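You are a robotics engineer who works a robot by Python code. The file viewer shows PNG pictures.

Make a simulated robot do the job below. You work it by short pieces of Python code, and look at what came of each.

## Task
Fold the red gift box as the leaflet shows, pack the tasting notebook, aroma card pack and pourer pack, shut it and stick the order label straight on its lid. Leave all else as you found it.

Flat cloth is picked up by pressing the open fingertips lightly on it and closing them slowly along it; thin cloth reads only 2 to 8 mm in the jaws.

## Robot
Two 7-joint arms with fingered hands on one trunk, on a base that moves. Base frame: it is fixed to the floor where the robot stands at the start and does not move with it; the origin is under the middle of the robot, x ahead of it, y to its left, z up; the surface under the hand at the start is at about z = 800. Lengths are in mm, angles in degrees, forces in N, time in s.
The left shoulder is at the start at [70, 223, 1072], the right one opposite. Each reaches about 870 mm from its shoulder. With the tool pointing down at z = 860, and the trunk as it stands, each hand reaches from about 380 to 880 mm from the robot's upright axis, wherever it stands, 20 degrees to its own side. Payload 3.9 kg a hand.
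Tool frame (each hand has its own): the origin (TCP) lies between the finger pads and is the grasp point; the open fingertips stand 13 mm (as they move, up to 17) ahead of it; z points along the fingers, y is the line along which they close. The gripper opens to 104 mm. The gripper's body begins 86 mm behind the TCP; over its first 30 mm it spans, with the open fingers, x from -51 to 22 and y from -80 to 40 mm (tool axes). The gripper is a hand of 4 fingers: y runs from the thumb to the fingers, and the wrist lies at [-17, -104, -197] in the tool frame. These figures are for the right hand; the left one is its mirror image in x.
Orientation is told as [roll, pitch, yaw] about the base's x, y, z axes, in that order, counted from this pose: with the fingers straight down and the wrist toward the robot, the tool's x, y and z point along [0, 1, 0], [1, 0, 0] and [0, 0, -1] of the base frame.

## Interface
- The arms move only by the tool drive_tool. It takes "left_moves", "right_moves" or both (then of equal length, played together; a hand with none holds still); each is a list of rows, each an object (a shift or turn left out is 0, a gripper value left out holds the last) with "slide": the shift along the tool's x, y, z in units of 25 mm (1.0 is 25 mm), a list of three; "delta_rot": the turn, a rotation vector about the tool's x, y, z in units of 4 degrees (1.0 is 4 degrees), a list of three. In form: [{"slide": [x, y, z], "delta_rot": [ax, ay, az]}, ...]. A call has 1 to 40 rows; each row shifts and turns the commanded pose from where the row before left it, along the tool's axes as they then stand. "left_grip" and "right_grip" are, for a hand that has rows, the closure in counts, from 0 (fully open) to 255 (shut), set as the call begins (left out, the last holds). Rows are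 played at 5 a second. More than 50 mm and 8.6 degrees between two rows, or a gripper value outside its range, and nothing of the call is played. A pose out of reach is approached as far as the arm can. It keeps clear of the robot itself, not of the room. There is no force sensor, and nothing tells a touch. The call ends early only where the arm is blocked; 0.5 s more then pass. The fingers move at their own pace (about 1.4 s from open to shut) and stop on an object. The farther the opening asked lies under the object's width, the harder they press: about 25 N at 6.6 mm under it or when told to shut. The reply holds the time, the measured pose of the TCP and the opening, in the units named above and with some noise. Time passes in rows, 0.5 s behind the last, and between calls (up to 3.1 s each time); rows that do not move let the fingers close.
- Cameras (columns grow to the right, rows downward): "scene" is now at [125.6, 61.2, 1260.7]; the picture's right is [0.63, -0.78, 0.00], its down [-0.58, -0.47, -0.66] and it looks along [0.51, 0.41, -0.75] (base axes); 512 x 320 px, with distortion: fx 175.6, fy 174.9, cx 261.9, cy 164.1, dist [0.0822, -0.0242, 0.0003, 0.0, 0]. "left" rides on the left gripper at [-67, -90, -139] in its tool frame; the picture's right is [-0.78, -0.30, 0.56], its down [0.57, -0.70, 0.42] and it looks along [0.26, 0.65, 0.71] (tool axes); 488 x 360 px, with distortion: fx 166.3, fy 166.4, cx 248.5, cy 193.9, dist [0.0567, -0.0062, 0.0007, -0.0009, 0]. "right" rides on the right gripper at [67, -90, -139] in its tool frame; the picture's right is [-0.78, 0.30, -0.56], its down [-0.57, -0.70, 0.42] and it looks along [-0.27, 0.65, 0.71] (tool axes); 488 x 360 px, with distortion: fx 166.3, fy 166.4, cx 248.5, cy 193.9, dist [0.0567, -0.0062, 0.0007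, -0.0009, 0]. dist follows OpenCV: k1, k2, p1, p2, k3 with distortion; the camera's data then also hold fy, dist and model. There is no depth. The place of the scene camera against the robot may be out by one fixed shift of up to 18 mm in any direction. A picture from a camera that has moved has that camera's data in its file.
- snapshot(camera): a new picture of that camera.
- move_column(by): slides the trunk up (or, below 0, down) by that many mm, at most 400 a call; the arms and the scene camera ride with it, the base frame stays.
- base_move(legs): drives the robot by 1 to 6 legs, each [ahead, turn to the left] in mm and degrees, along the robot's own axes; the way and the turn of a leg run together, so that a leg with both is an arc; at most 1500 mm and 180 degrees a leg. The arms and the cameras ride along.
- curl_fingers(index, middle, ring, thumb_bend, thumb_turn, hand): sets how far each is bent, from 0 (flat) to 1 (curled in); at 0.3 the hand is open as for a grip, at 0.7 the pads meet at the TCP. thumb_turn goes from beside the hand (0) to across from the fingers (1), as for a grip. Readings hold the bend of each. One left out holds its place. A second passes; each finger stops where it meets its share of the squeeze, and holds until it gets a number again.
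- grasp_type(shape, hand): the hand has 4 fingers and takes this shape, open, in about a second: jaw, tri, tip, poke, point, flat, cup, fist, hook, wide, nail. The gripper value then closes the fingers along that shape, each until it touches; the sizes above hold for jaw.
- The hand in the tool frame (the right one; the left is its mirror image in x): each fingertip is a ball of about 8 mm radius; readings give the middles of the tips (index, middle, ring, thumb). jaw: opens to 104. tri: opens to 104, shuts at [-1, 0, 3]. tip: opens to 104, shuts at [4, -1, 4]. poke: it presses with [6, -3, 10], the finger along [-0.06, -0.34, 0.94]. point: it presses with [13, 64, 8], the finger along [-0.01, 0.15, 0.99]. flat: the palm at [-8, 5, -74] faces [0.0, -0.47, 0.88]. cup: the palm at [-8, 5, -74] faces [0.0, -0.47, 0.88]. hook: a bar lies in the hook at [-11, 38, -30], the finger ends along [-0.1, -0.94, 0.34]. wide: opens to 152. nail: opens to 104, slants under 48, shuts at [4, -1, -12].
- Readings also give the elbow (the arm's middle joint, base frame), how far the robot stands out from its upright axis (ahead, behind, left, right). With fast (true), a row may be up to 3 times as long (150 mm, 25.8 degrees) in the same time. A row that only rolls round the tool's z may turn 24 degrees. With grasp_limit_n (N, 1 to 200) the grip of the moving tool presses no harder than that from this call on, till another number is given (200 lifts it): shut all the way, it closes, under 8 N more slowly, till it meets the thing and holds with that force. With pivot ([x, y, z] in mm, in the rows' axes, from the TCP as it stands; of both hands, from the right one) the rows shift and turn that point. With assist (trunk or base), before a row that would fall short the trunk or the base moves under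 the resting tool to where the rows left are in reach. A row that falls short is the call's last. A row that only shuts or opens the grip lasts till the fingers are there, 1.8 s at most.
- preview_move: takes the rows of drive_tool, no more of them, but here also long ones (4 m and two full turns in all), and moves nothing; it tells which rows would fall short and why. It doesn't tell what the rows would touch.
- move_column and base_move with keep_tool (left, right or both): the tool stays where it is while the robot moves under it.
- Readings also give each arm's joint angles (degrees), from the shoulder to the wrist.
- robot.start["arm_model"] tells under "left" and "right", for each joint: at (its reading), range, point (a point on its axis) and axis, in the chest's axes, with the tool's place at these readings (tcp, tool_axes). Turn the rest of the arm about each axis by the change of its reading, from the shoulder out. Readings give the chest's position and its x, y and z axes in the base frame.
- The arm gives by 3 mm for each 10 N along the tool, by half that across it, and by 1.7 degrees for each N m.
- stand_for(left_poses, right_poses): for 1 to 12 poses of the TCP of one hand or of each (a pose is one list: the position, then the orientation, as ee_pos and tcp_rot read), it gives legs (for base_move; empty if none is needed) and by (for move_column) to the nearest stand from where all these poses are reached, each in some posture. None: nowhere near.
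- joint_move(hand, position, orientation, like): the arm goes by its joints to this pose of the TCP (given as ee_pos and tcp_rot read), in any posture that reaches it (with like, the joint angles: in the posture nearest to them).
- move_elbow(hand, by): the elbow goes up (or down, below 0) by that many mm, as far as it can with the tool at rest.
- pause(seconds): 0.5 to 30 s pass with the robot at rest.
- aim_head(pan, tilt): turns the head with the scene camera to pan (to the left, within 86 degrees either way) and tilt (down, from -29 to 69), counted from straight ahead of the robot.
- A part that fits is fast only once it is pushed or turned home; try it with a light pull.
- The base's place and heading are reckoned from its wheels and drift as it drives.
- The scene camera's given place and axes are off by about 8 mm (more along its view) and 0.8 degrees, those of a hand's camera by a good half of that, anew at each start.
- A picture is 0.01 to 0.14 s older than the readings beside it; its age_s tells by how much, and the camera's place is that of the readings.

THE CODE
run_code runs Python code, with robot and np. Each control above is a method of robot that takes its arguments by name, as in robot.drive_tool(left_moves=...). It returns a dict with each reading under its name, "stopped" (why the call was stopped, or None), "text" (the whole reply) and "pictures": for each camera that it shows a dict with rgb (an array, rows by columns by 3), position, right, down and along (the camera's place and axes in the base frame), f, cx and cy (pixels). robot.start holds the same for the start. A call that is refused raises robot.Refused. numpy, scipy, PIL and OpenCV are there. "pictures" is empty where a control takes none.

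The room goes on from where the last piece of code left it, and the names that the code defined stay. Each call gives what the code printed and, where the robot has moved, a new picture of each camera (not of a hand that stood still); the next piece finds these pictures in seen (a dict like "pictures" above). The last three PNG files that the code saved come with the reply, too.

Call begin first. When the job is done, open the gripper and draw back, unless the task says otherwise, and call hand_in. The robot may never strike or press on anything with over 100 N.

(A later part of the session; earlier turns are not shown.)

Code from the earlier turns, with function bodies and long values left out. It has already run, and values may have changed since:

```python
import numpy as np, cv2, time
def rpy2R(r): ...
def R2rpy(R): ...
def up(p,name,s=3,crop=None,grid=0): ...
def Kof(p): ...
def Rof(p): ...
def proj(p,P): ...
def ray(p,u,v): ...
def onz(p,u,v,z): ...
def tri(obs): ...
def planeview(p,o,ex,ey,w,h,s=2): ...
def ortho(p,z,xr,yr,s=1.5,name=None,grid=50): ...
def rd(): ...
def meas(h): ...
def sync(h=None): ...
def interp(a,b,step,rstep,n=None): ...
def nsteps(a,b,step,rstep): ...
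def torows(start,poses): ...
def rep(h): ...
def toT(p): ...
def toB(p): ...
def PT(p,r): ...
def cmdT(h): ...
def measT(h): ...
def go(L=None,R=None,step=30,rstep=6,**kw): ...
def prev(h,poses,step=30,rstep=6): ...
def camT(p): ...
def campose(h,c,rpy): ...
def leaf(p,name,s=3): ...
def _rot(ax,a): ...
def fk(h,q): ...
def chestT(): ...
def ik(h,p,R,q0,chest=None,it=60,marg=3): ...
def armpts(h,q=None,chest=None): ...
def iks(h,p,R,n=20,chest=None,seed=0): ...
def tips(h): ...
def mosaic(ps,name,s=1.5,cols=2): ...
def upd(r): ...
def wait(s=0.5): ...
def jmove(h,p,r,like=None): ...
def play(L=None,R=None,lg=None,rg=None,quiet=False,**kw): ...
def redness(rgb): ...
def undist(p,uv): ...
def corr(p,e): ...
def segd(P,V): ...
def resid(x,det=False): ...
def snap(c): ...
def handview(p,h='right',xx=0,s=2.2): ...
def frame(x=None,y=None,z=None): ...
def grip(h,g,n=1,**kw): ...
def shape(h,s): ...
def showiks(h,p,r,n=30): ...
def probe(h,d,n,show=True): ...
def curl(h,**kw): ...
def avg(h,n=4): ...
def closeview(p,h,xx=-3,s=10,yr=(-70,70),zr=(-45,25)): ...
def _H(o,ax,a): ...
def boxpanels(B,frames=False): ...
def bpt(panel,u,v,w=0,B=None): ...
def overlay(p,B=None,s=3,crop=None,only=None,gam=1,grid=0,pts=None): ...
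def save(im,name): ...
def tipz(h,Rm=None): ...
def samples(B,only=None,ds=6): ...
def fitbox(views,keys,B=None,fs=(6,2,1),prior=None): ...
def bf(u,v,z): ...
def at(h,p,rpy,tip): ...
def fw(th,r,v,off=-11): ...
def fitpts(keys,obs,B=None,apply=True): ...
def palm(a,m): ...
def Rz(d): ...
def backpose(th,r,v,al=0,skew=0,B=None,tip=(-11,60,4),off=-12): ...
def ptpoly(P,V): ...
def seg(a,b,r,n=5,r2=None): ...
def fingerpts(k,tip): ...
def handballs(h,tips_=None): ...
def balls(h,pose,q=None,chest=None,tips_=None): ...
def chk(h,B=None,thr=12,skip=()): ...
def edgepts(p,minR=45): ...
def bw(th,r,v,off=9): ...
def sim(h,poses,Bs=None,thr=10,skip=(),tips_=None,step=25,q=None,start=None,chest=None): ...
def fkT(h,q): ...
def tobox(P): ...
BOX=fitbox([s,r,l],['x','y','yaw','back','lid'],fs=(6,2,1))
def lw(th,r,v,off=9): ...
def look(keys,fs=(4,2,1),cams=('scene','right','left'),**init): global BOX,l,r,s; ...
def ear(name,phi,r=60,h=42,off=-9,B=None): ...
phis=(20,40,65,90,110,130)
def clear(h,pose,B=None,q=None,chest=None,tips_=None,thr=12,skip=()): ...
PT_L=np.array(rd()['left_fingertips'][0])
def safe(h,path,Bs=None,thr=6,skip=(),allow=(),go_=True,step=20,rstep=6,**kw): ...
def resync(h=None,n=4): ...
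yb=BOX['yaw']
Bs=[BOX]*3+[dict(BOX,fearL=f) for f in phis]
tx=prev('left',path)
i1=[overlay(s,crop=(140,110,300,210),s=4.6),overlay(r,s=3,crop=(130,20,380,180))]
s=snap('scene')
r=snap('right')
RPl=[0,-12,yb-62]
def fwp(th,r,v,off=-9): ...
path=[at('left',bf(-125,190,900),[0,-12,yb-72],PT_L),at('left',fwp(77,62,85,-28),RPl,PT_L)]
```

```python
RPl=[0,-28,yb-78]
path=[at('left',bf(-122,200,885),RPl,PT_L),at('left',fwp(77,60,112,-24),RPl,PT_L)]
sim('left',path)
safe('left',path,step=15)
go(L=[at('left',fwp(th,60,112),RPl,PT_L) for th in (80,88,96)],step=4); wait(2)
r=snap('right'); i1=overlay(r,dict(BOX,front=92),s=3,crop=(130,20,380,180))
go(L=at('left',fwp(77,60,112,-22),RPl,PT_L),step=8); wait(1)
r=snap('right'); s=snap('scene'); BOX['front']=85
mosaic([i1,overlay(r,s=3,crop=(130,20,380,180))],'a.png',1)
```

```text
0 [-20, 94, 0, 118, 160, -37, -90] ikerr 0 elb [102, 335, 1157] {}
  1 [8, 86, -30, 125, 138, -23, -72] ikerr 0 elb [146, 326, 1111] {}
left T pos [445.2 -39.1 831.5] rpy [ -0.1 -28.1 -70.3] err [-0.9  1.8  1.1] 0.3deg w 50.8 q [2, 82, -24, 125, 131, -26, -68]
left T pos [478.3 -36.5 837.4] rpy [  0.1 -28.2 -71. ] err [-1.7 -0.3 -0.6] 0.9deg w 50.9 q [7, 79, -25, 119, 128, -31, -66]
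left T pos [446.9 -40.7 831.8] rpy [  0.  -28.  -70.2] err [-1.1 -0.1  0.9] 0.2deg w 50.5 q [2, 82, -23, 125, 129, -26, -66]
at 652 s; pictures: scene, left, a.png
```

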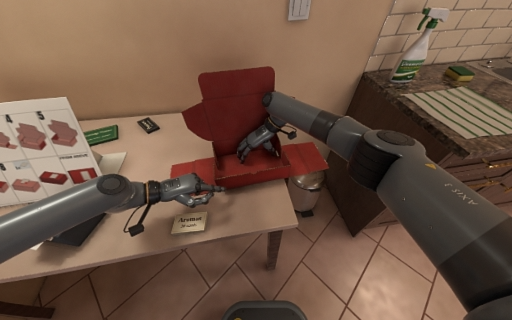

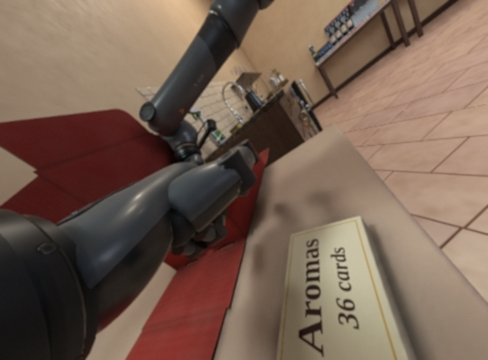

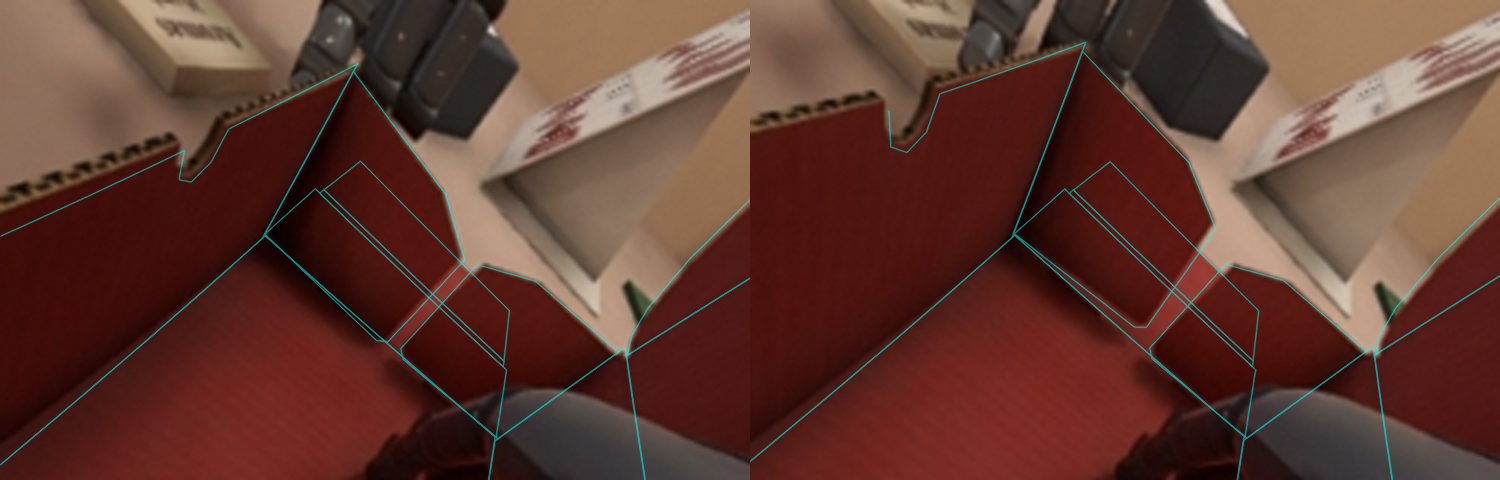

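```python
BOX['front']=84.5
safe('left',[at('left',bf(-130,230,900),[0,-25,yb-80],PT_L),at('left',bf(-60,300,910),[0,-25,yb-88],PT_L)])
shape('left','nail'); grip('left',145); curl('left',index=0.95); wait(1)
TH_L=np.array(rd()['left_fingertips'][3]); HL=[0,-25,yb-88]
safe('left',at('left',bf(-48,328,850),HL,TH_L))
go(R=[(bf(35,-35,820),[0,0,yb+90]),(bf(-5,-35,835),[0,0,yb+90])],step=15)
safe('right',[(bf(-10,-35,925),[0,0,yb+90]),(bf(-70,-20,930),[0,0,yb+45]),(bf(-92,55,925),[0,0,yb])])
shape('right','jaw'); grip('right',120)
look(['x','y','yaw','back','lid'],fs=(4,2,1)); yb=BOX['yaw']
safe('right',(bf(-91,55,862),[0,0,yb]),step=12)
grip('right',255,grasp_limit_n=25); wait()
safe('left',at('left',bf(-48,326,816),HL,TH_L),step=8,allow=['table'],thr=3)
print(tips('left'))
```

```text
left T pos [488.8 158.2 888.2] rpy [  0.2 -25.2 -80.5] err [-1.1  2.9  0. ] 0.5deg w 50.5 q [-2, 77, 2, 92, 138, -75, -81]
left [0.81, 0.93, 0.95, 0.41, 1.0] [[-8.3, 3.2, -26.1], [10.7, -3.8, -46.1], [30.2, -7.4, -54.7], [0.8, -30.8, -13.1]]
left T pos [501.3  96.  851.8] rpy [  0.1 -24.8 -80.5] err [1.1 0.2 0.7] 0.5deg w 25.5 q [4, 72, -7, 97, 131, -67, -78]
right T pos [ 586.9 -226.   833. ] rpy [ 0.1  0.1 97.6] err [-1.1 -1.4 -2. ] 0.4deg w 116.2 q [74, 31, -71, 66, 115, -66, -65]
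right T pos [ 489.3 -148.5  923.9] rpy [-0.3  0.3  7.8] err [-0.1 -1.  -1.1] 0.5deg w 116.2 q [87, 41, -88, 120, 48, -73, 92]
{'x': 584.7, 'y': -188.5, 'yaw': 6.8, 'back': 88.8, 'lid': -5.1} median px 0.40 n 1314
right T pos [ 488.1 -145.4  859.6] rpy [-0.3  0.3  6.9] err [ 0.3 -0.8 -2.4] 0.4deg w 55.3 q [82, 38, -93, 116, 40, -71, 96]
left T pos [503.8  96.9 819.3] rpy [  0.3 -24.9 -80.4] err [0.2 0.4 2.2] 0.4deg w 25.5 q [5, 69, -9, 94, 129, -67, -80]
[[491.50213595 125.99272343 857.56393906]
 [510.27825565 121.16541185 859.56503675]
 [528.30494126 131.24201714 865.94238979]
 [497.02126322 130.4223357  817.96333591]]
at 677 s; pictures: scene, right, left
```

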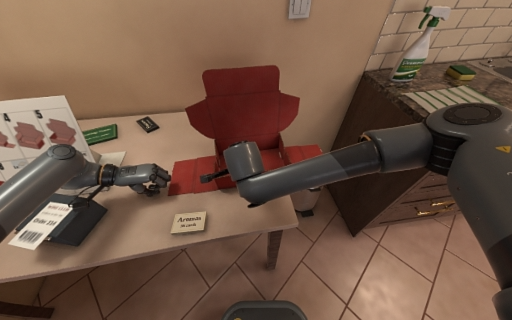

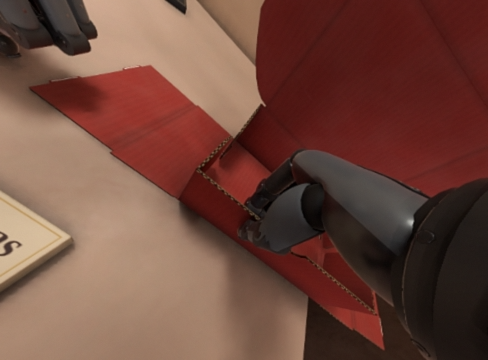

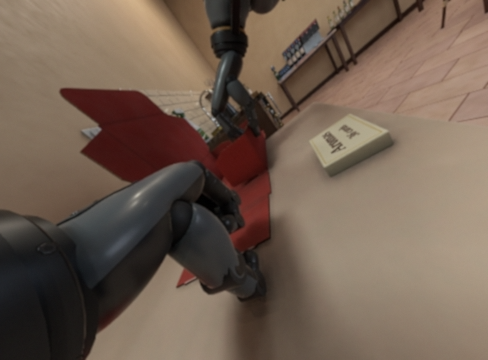

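```python
def rotabout(pose,o,ax,deg):
    Q=_rot(np.array(ax,float)/np.linalg.norm(ax),np.radians(deg)); return (o+Q@(pose[0]-o),Q@pose[1])
g0=cmdT('right'); vax=Rz(yb)@np.array([0,1,0.]); piv=bf(84,0,800)
go(R=[rotabout(g0,piv,vax,a) for a in (5,10,14)],step=5); wait()
s=snap('scene'); r=snap('right'); l=snap('left')
c_=rotabout((bf(0,0,802),np.eye(3)),piv,vax,14)[0]
Bt=dict(BOX,x=c_[0],y=c_[1],z=c_[2],pitch=14)
mosaic([overlay(r,Bt,s=3,crop=(0,0,280,200),only=['side','in']),overlay(l,Bt,s=4,crop=(150,170,330,320),only=['side','in'])],'a.png',1)
```

```text
right T pos [ 506.6 -143.4  901. ] rpy [-0.2 14.2  6.9] err [-1.3 -1.2 -1.5] 0.3deg w 0.3 q [87, 35, -85, 106, 66, -73, 80]
at 680 s; pictures: scene, right, a.png
```

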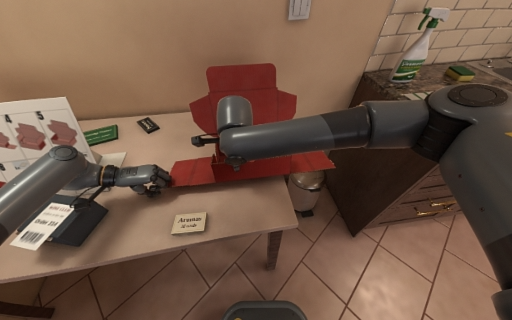

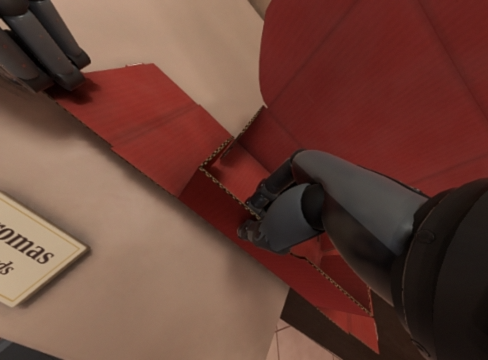

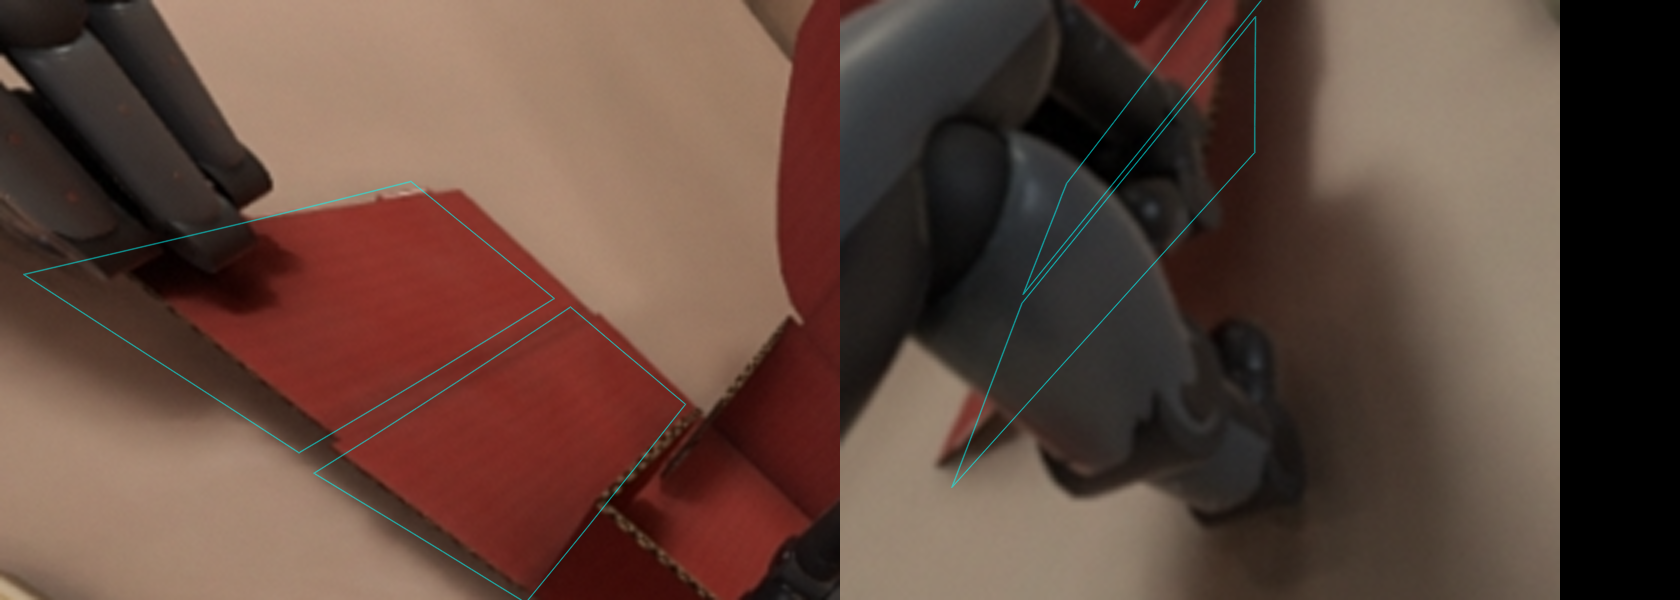

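```python
Bt=fitpts(['x','y','z','yaw','pitch','roll'],[(r,'inL',78.5,298.6,462/3,191/3),(r,'sideL',-85,212.5,330/3,452/3),(r,'sideL',85,212.5,598/3,314/3),(r,'sideL',-85,131.5,528/3,590/3),(l,'inL',78.5,298.6,98/4+150,465/4+170),(s,'inL',-78.5,298.6,171,186),(s,'inR',-78.5,-298.6,335,167)],Bt,False)
print(np.round(boxpanels(Bt)['inL'],1)); print(np.round(tips('left'),1)); rep('left')
```

```text
{'x': 585.8, 'y': -197.7, 'z': 813.3, 'yaw': 2.4, 'pitch': 12.7, 'roll': 0.7} res mm [  1.8   0.6   1.8   7.3   2.8   2.8   3.    1.    2.9   5.3   0.9   1.3
  -0.2   0.1  -0.6 -14.5  -4.3 -12.8  -0.2   0.4  -0.4]
[[497.7  19.3 834. ]
 [497.3  97.4 834.3]
 [650.4 103.9 799.8]
 [656.2  26.  798.2]]
[[491.9 126.1 857.1]
 [510.6 121.3 859.1]
 [528.7 131.3 865.4]
 [497.3 130.5 817.5]]
left T pos [504.   96.9 818.9] rpy [  0.1 -25.  -80.4] err [0.4 0.4 1.8] 0.3deg w 25.5 q [5, 68, -9, 93, 129, -67, -81]
at 680 s; pictures: none, as the robot has not moved
```

```python
go(L=[at('left',[516,126,816],HL,TH_L),at('left',[518,92,816],HL,TH_L)],step=5)
l1=snap('left'); r1=snap('right')
go(L=at('left',[520,92,838],HL,TH_L),step=5)
l2=snap('left'); r2=snap('right')
mosaic([up(r1,None,3,(0,0,240,160)),up(l1,None,3,(120,160,360,320)),up(r2,None,3,(0,0,240,160)),up(l2,None,3,(120,160,360,320))],'a.png',1)
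```

```text
left T pos [523.   58.4 817.3] rpy [  0.1 -25.  -80.4] err [ 0.  -0.5  0.2] 0.3deg w 26.1 q [10, 66, -14, 95, 125, -64, -77]
left T pos [524.6  59.2 840.2] rpy [  0.2 -25.  -80.4] err [-0.4  0.3  1.1] 0.3deg w 26.2 q [10, 67, -12, 96, 126, -64, -74]
at 684 s; pictures: scene, left, a.png
```

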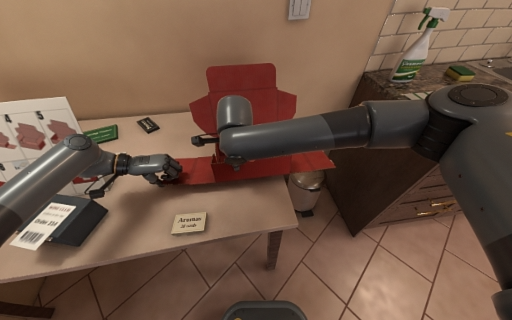

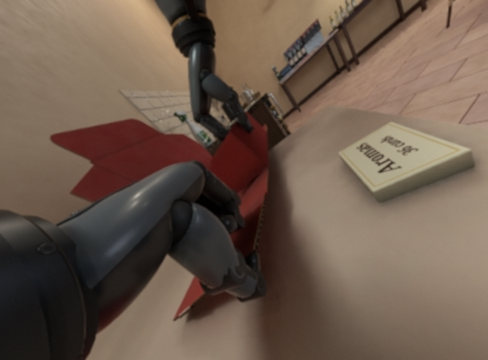

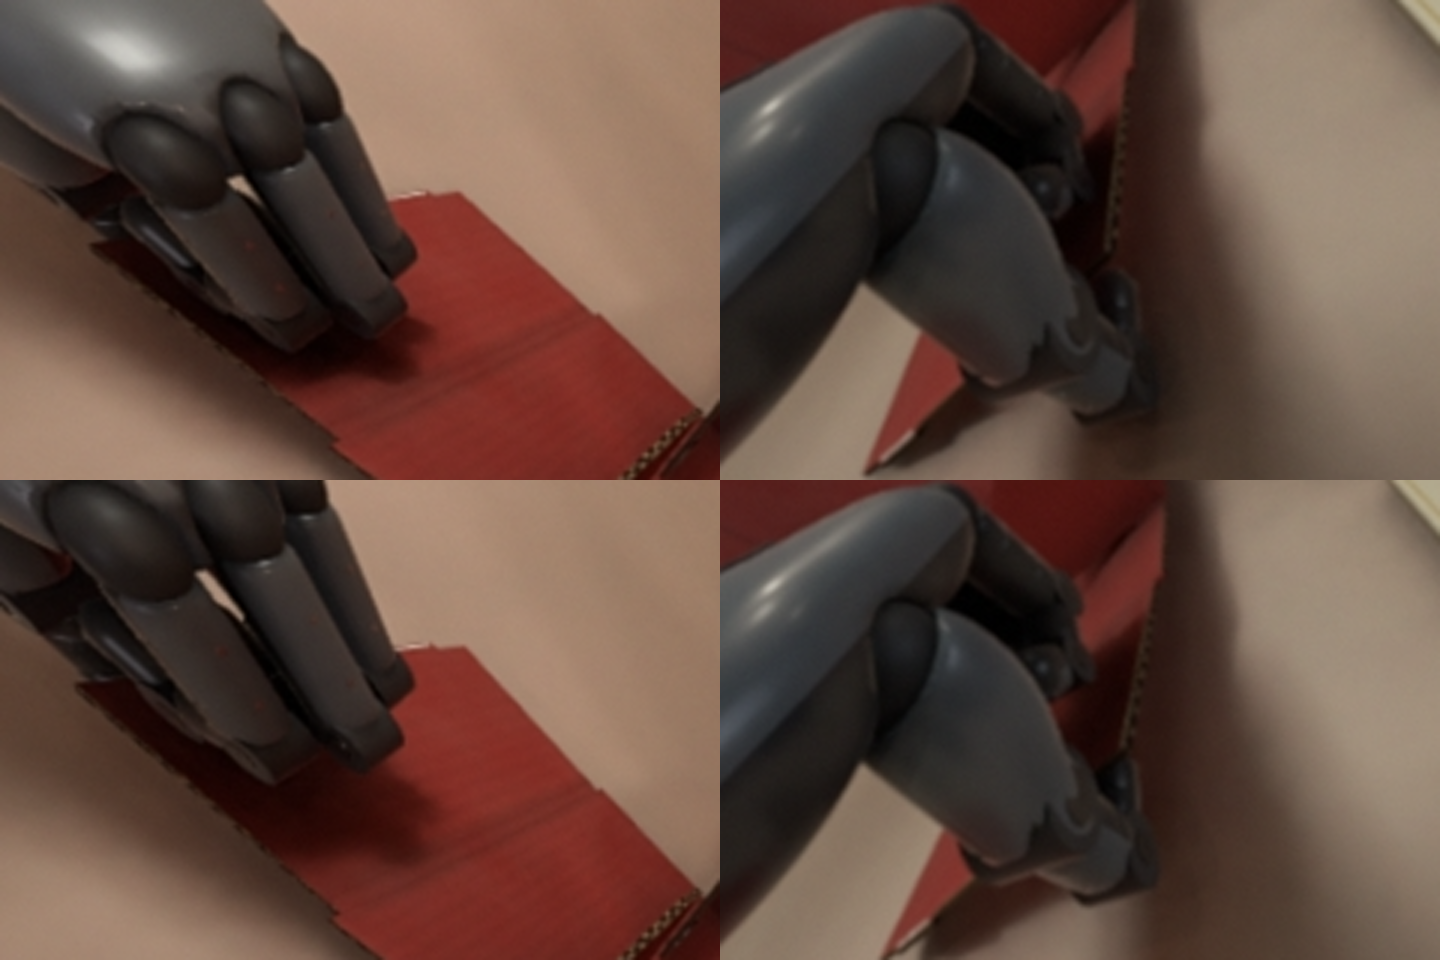

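```python
go(L=[at('left',[522,89,832],HL,TH_L),at('left',[522,89,823],HL,TH_L),at('left',[522,89,818],HL,TH_L)],R=[rotabout(g0,piv,vax,a) for a in (9,4,0.3)],step=4)
grip('right',120)
p,Rm=cmdT('right'); go(R=(p+[0,0,65],Rm),step=15)
look(['x','y','z','yaw','roll','back','lid'],fs=(6,3,1),sideL=4)
mosaic([overlay(s,crop=(140,60,350,220),s=3.5),overlay(r,s=1.5)],'a.png',1)
```

```text
left T pos [526.8  56.6 819.4] rpy [  0.1 -25.  -80.4] err [-0.2  0.7  0.3] 0.3deg w 25.8 q [12, 65, -15, 94, 125, -64, -77]
right T pos [ 488.9 -145.5  861.1] rpy [-0.2  0.4  6.7] err [ 0.7 -0.9 -1.8] 0.2deg w 0.3 q [81, 37, -94, 116, 39, -71, 97]
right T pos [ 487.8 -144.8  926. ] rpy [-0.2  0.5  6.7] err [-0.3 -0.2 -1.9] 0.3deg w 54.2 q [86, 40, -88, 120, 47, -75, 93]
{'x': 571.8, 'y': -197.4, 'z': 802.9, 'yaw': -0.5, 'roll': 0.6, 'back': 85.1, 'lid': 0.5} median px 0.28 n 1122
at 690 s; pictures: scene, right, left, a.png
```

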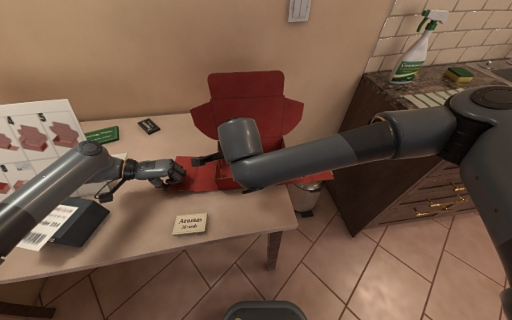

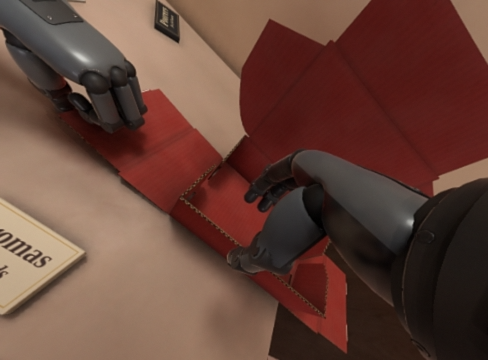

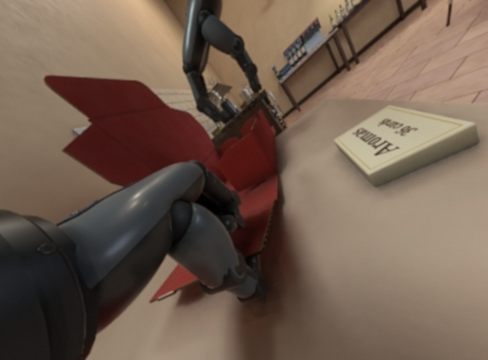

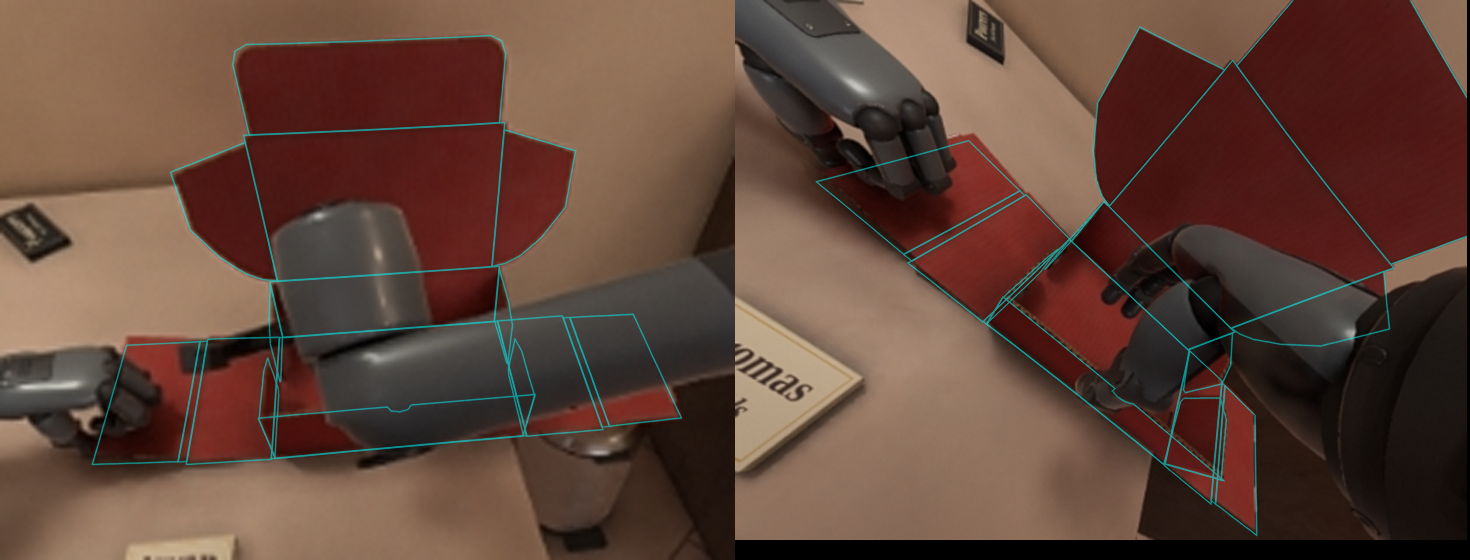

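```python
BOX.update(z=802,roll=0,sideL=8); yb=BOX['yaw']
shape('right','wide'); grip('right',60)
safe('right',[(bf(-70,-20,930),[0,0,yb+45]),(bf(5,-32,925),[0,0,yb+90]),(bf(5,-32,822),[0,0,yb+90])])
go(R=(bf(5,-32,803),[0,0,yb+90]),step=4)
look(['x','y','yaw','back','lid','sideL'],fs=(4,2,1)); yb=BOX['yaw']
print(tobox(tips('left')),tobox(tips('right')))
def sidep(sd,a,a1,a2,r,u=0,off=-10,B=None):
    s_=1 if sd=='L' else -1
    return bpt('in'+sd,u,s_*(220.5+r),off,dict(B or BOX,**{'side'+sd:a,'sp'+sd:a1,'in'+sd:a2}))
angs=[(15,4,4),(30,8,8),(45,10,10),(60,12,12)]
path=[at('left',sidep('L',*a,67,u),[0,pt,yb-86],TH_L) for a,u,pt in zip(angs,(-45,-35,-20,-10),(-25,-22,-20,-20))]
Bs=[dict(BOX,sideL=a,spL=b,inL=c_) for a,b,c_ in angs]
sim('left',path,Bs,thr=6)
```

```text
right T pos [ 574.3 -232.   819.5] rpy [ 0.4  0.1 89.2] err [-2.1 -2.6 -2.5] 0.5deg w 116.6 q [73, 37, -75, 76, 113, -56, -55]
right T pos [ 575.5 -232.4  809.5] rpy [-0.3 -1.3 89.2] err [-1.  -3.   6.5] 1.4deg w 117.4 q [71, 36, -75, 74, 113, -55, -57]
{'x': 576.4, 'y': -197.3, 'yaw': -0.7, 'back': 90.8, 'lid': -6.2, 'sideL': 9.8} median px 0.55 n 1170
[[-66.6 282.1 859.1]
 [-47.1 276.3 860.4]
 [-29.2 286.6 866.7]
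 [-60.5 285.3 818.7]] [[ -13.7   30.3  811.4]
 [  10.9   32.2  811.1]
 [  34.6   31.2  814.3]
 [  -1.  -101.4  810.6]]
  0 [18, 64, -16, 89, 126, -72, -78] ikerr 0 elb [198, 282, 1029] {'thumb-inL': -2}
  1 [23, 66, -17, 94, 124, -71, -69] ikerr 0 elb [211, 284, 1049] {'f0-inL': -5, 'f1-inL': -4, 'f2-inL': -5, 'thumb-inL': 2}
  2 [30, 66, -20, 96, 120, -70, -61] ikerr 0 elb [233, 275, 1058] {'f0-inL': 3, 'f1-inL': 4, 'thumb-inL': 2}
  3 [35, 63, -23, 97, 118, -69, -56] ikerr 0 elb [253, 261, 1061] {'thumb-inL': 2}
at 699 s; pictures: scene, right
```

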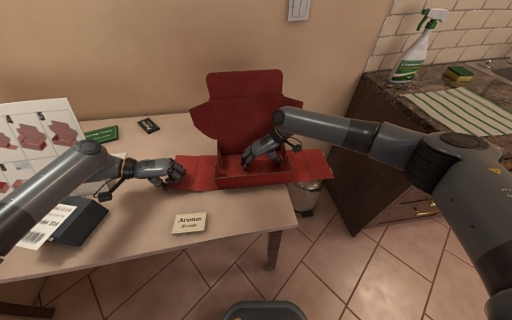

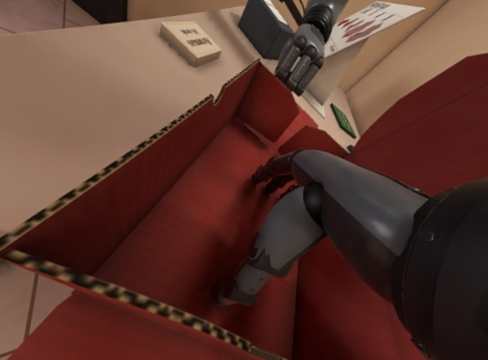

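```python
go(L=path[:2],step=6); s=snap('scene'); r=snap('right'); BOX.update(sideL=30,spL=8,inL=8)
i1=[overlay(s,crop=(140,110,300,210),s=4.6),overlay(r,s=3,crop=(180,0,430,160))]
go(L=path[2:],step=6); s=snap('scene'); r=snap('right'); BOX.update(sideL=60,spL=12,inL=12)
mosaic(i1+[overlay(s,crop=(140,110,300,210),s=4.6),overlay(r,s=3,crop=(180,0,430,160))],'a.png',1)
```

```text
left T pos [545.3  32.5 888.4] rpy [  0.3 -22.4 -86.9] err [-0.3  1.2  0.3] 0.5deg w 25.3 q [22, 66, -16, 94, 123, -71, -69]
left T pos [567.8 -38.  944.1] rpy [ -0.  -20.1 -86.7] err [-2.   1.2  0.5] 0.1deg w 25.3 q [35, 63, -22, 98, 117, -69, -55]
at 707 s; pictures: scene, left, a.png
```

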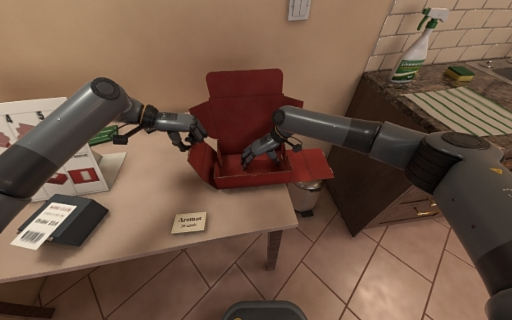

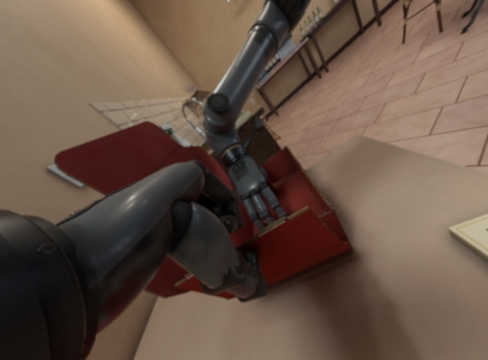

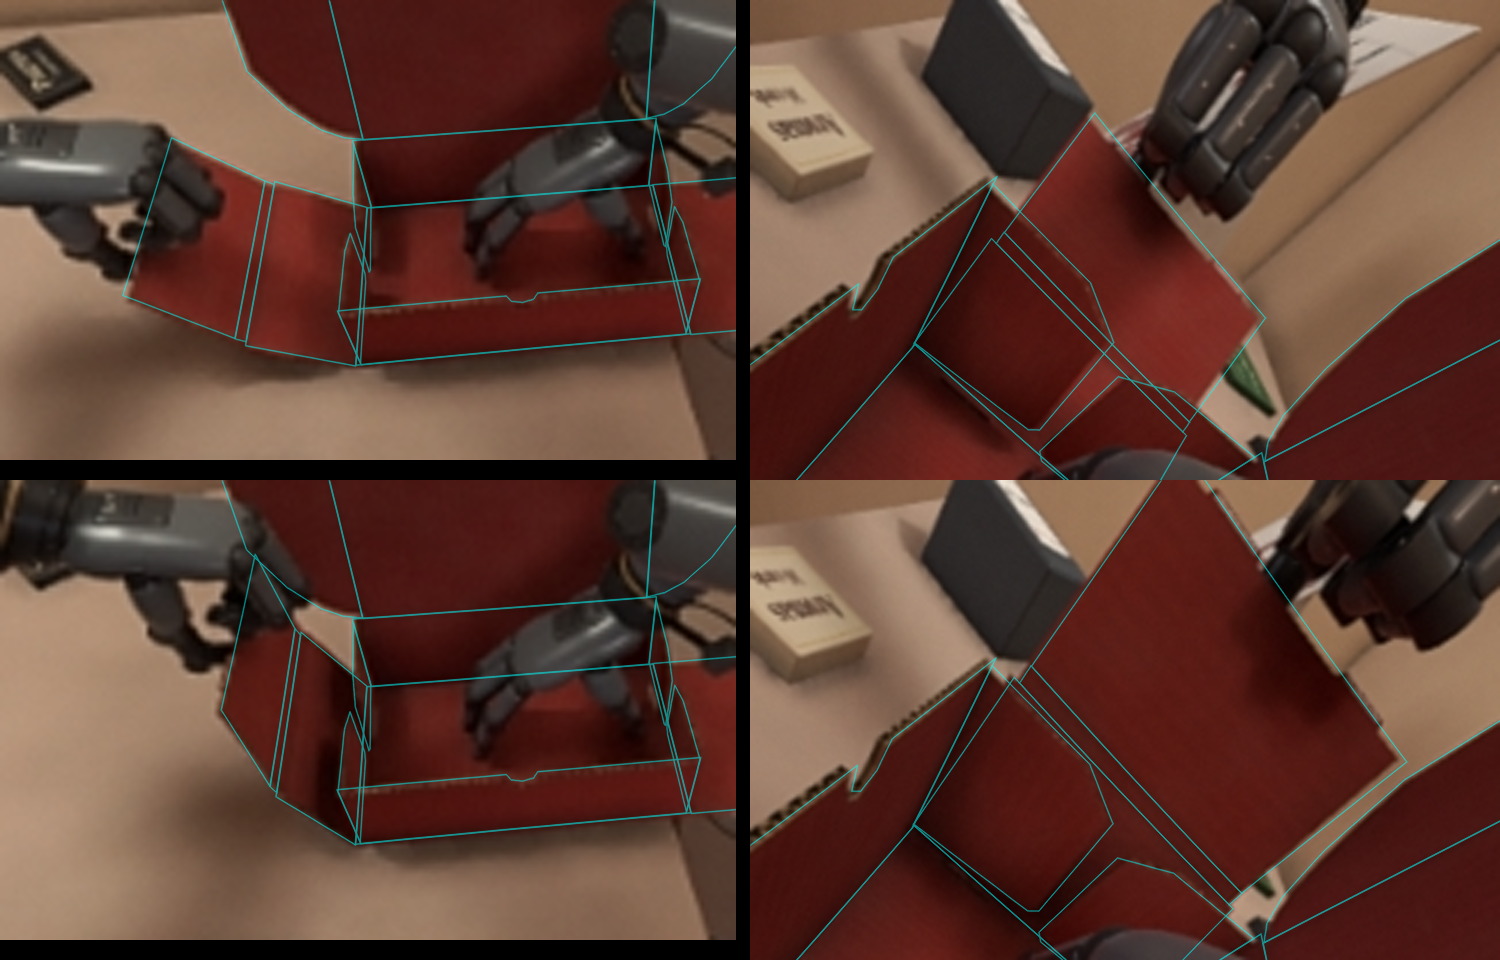

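```python
angs=[(72,13,13),(83,14,14),(90,16,16)]
path=[at('left',sidep('L',*a,64,-5),[0,-18,yb-86],TH_L) for a in angs]
go(L=path,step=5); wait(1); s=snap('scene'); r=snap('right'); l=snap('left'); BOX.update(sideL=90,spL=16,inL=16)
i1=[overlay(s,crop=(150,100,310,200),s=4.6),overlay(l,s=2.2,crop=(130,100,470,310))]
angs=[(75,10,10),(62,5,5),(50,0,0),(42,0,0)]
go(L=[at('left',sidep('L',*a,66,-5,-12),[0,-20,yb-86],TH_L) for a in angs],step=10); wait(1)
s=snap('scene'); r=snap('right'); l=snap('left'); BOX.update(sideL=58,spL=2,inL=2)
mosaic(i1+[overlay(s,crop=(150,100,310,200),s=4.6),overlay(r,s=3,crop=(180,0,430,160))],'a.png',1)
```

```text
left T pos [ 573.  -125.9  948.7] rpy [  0.2 -18.  -86.8] err [-0.7  0.8  1.4] 0.2deg w 25.4 q [44, 56, -32, 100, 108, -64, -44]
left T pos [573.   24.4 895.2] rpy [  0.2 -20.  -86.8] err [-2.6  0.4  0.2] 0.2deg w 25.1 q [30, 64, -21, 89, 120, -73, -67]
at 717 s; pictures: scene, right, left, a.png
```

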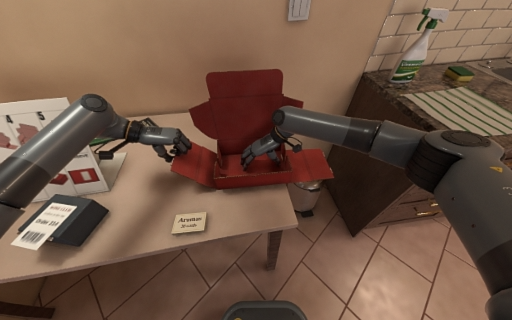

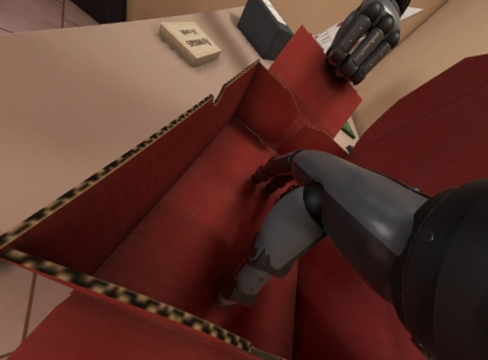

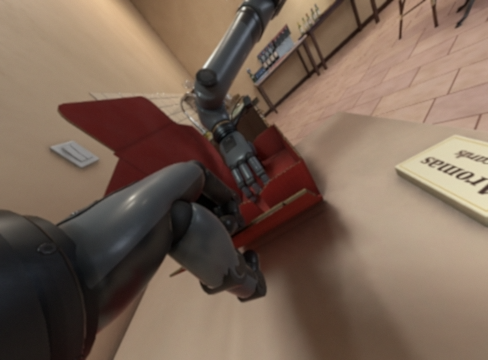

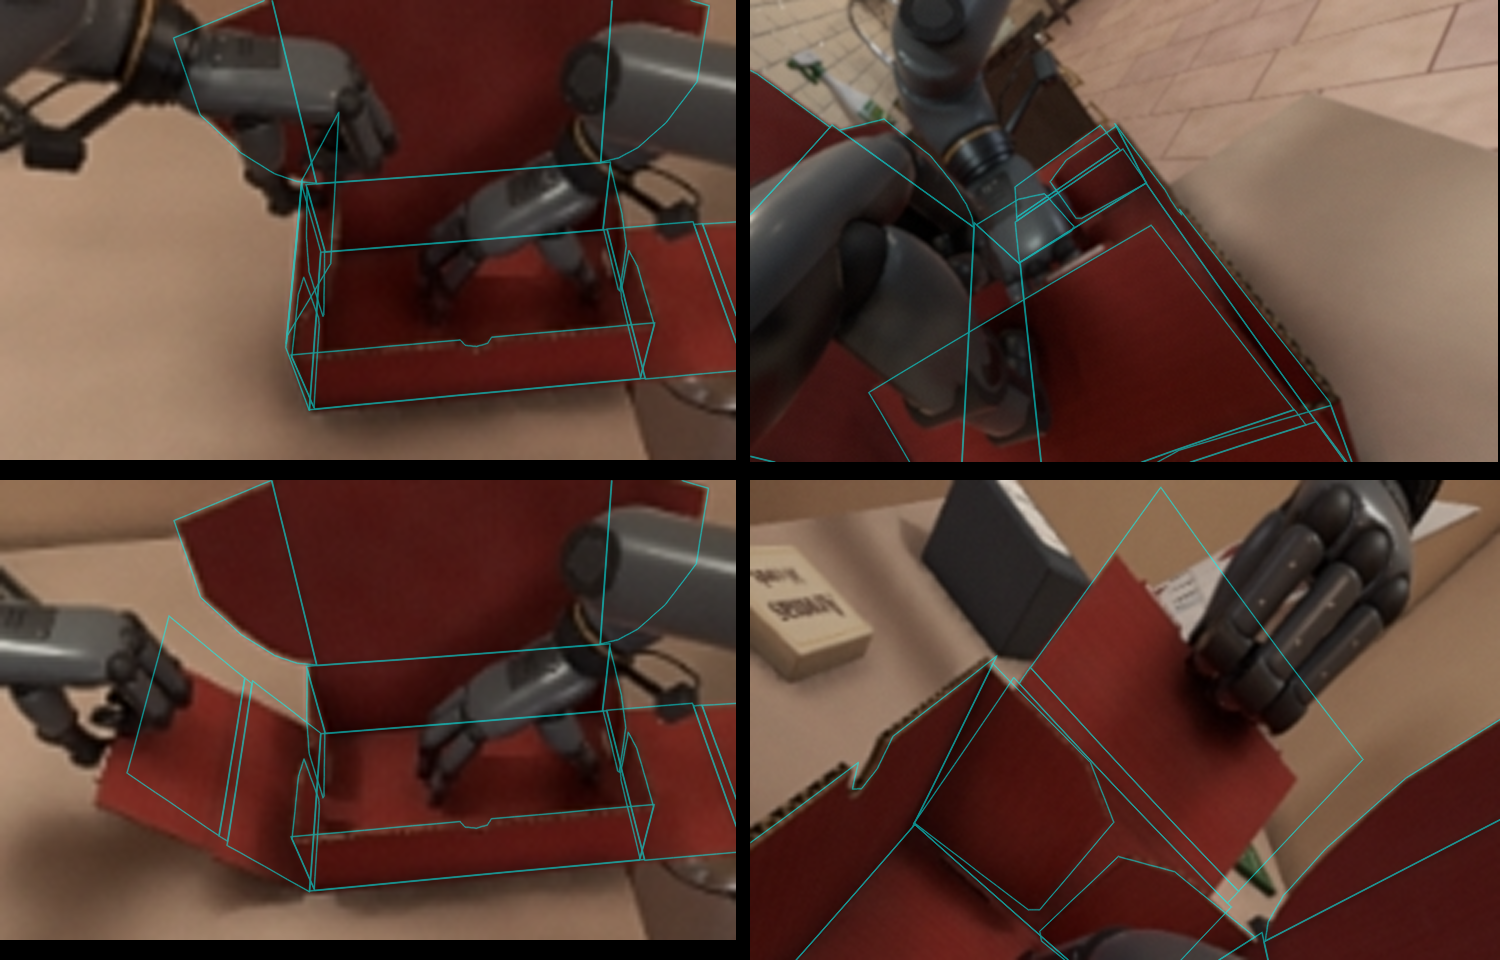

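```python
p,Rm=cmdT('left'); BOX.update(sideL=45,spL=0,inL=0)
go(L=[(p+[-5,30,10],Rm),(p+[-40,70,40],Rm)],step=10); wait(1)
look(['sideL','spL'],fs=(6,3,1),sideL=52)
mosaic([overlay(s,crop=(150,100,310,200),s=4.6),overlay(r,s=3,crop=(180,0,430,160))],'a.png',1)
```

```text
left T pos [533.8  93.5 934.2] rpy [  0.4 -20.1 -86.8] err [-1.7 -0.5 -0.8] 0.4deg w 25.1 q [20, 75, -10, 93, 130, -78, -70]
{'sideL': 49.1, 'spL': 2.6} median px 0.54 n 1070
at 721 s; pictures: scene, left, a.png
```

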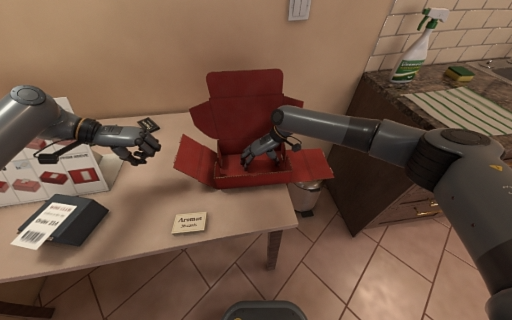

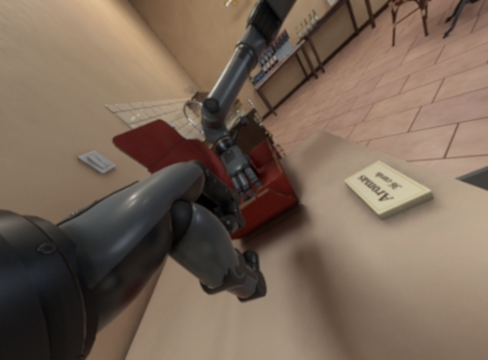

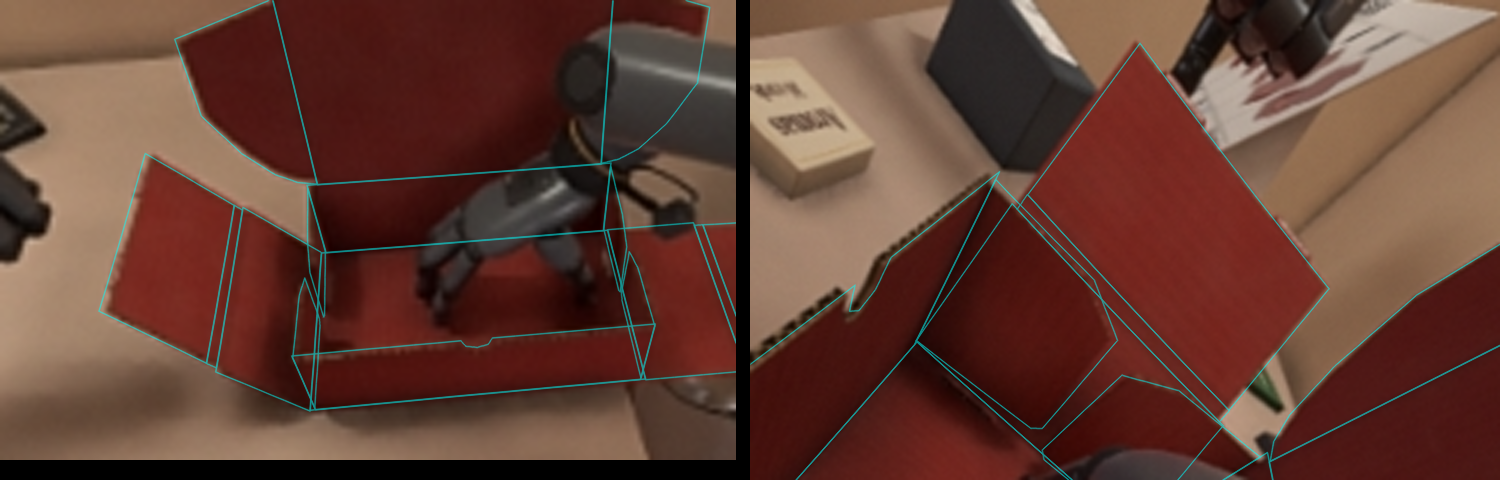

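```python
BOX.update(sideL=50,spL=1,inL=1); yb=BOX['yaw']
go(R=(bf(5,-32,830),[0,0,yb+90]),step=15)
safe('right',[(bf(-5,-32,930),[0,0,yb+90]),(bf(-20,-260,935),[0,-10,yb+80])])
safe('left',(bf(-20,280,1010),[0,-5,yb-80]))
shape('left','wide'); grip('left',60)
shape('right','nail'); grip('right',145); curl('right',index=0.95); wait(1); TH_R=np.array(rd()['right_fingertips'][3])
look(['x','y','yaw','back','lid'],fs=(4,2,1)); yb=BOX['yaw']
safe('left',[(bf(0,35,990),[0,0,yb-90]),(bf(5,32,822),[0,0,yb-90])])
go(L=(bf(5,32,802),[0,0,yb-90]),step=4)
HR=[0,-20,yb+82]
path=[at('right',bf(-8,-330,860),HR,TH_R),at('right',bf(-8,-328,789),HR,TH_R),at('right',bf(-8,-288,789),HR,TH_R)]
sim('right',path,thr=8); print(prev('right',path)[:200])
```

```text
right T pos [ 580.8 -230.8  828. ] rpy [ 0.5  0.  89.2] err [-0.2 -1.4 -2. ] 0.5deg w 116.4 q [74, 37, -75, 74, 114, -57, -55]
right T pos [ 552.5 -459.2  934.2] rpy [ 0.2 -9.7 79.3] err [-0.9 -2.1 -0.8] 0.4deg w 116.3 q [66, 70, -62, 83, 133, -68, -68]
left T pos [ 558.2   83.6 1008.8] rpy [  0.1  -5.  -80.8] err [-1.4  0.7 -1.2] 0.2deg w 25.1 q [36, 79, -18, 98, 119, -80, -49]
right [0.81, 0.93, 0.95, 0.41, 1.0] [[8.1, 1.4, -23.2], [-10.5, -2.9, -46.3], [-30.2, -6.6, -53.9], [1.2, -31.0, -13.1]]
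{'x': 574.9, 'y': -197.7, 'yaw': -0.5, 'back': 88.3, 'lid': -3.3} median px 0.40 n 1004
left T pos [ 579.  -164.8  821.2] rpy [  0.3   0.  -90.7] err [-1.2  1.  -0.8] 0.3deg w 116.5 q [51, 43, -50, 89, 89, -65, -42]
left T pos [ 579.  -166.7  809.3] rpy [  0.7  -1.3 -90.7] err [-1.2 -0.9  7.3] 1.5deg w 117.2 q [49, 42, -49, 88, 89, -63, -44]
  0 [59, 58, -57, 57, 139, -78, -89] ikerr 0 elb [227, -612, 1099] {}
  1 [57, 49, -58, 44, 137, -78, -97] ikerr 0 elb [245, -583, 1066] {}
  2 [56, 50, -59, 54, 137, -71, -93] ikerr 0 elb [237, -590, 1066] {'thumb-inR': -5}
every row is in reach
right fingertips at the last pose, as now bent (base frame): [[683.0, -273.0, 827.0], [699.0, -260.0, 828.0], [719.0, -263.0, 835.0], [690.0, -277.0, 788.0]]
at 742 s; pictures: scene, right, left
```

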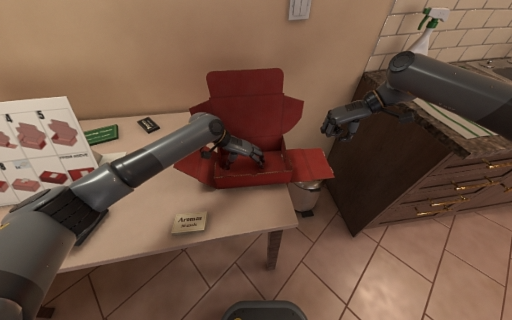

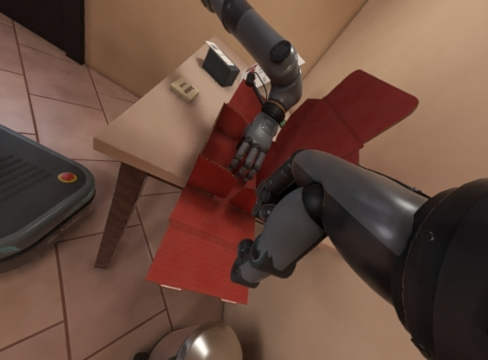

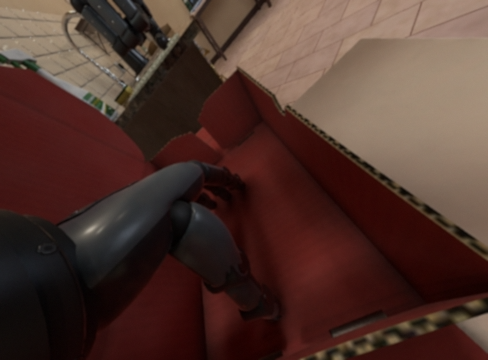

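```python
go(R=path[0],step=15)
look(['x','y','yaw','sideR'],fs=(4,2,1))
e=sidep('R',BOX['sideR'],0,0,68,-8,-14); print(tobox(e))
e=tobox(e)
go(R=[at('right',bf(-8,-328,e[2]),HR,TH_R),at('right',bf(-8,-289,e[2]),HR,TH_R)],step=8)
angs=[(8,2,2),(18,5,5),(30,8,8),(45,10,10),(60,12,12)]
path=[at('right',sidep('R',*a,67,-8),[0,-20,yb+84],TH_R) for a in angs]
go(R=path[:3],step=6); s=snap('scene'); l=snap('left'); BOX.update(sideR=30,spR=8,inR=8)
i1=[overlay(s,crop=(220,110,380,210),s=4.6),overlay(l,s=3,crop=(100,20,350,180))]
go(R=path[3:],step=6); s=snap('scene'); l=snap('left'); BOX.update(sideR=60,spR=12,inR=12)
mosaic(i1+[overlay(s,crop=(220,110,380,210),s=4.6),overlay(l,s=3,crop=(100,20,350,180))],'a.png',1)
```

```text
right T pos [ 568.1 -495.7  858.5] rpy [  0.2 -19.8  81.2] err [-1.9 -1.1  0.2] 0.3deg w 25.8 q [58, 58, -56, 58, 138, -78, -89]
{'x': 574.8, 'y': -196.2, 'yaw': -0.9, 'sideR': -0.4} median px 0.55 n 805
[  -8.  -288.4  786.9]
right T pos [ 567.  -453.2  783.7] rpy [  0.2 -19.8  81.2] err [-1.4 -1.3 -1.5] 0.3deg w 25.8 q [55, 51, -59, 56, 137, -71, -92]
right T pos [ 565.3 -424.8  886.2] rpy [  0.3 -19.8  83.2] err [-2.4 -0.4 -0.8] 0.4deg w 26.4 q [60, 60, -58, 72, 138, -70, -80]
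right T pos [ 567.9 -354.1  942.8] rpy [  0.4 -19.7  83.2] err [-0.9  0.1 -0.8] 0.5deg w 26.4 q [68, 62, -62, 82, 139, -63, -69]
at 756 s; pictures: scene, right, a.png
```

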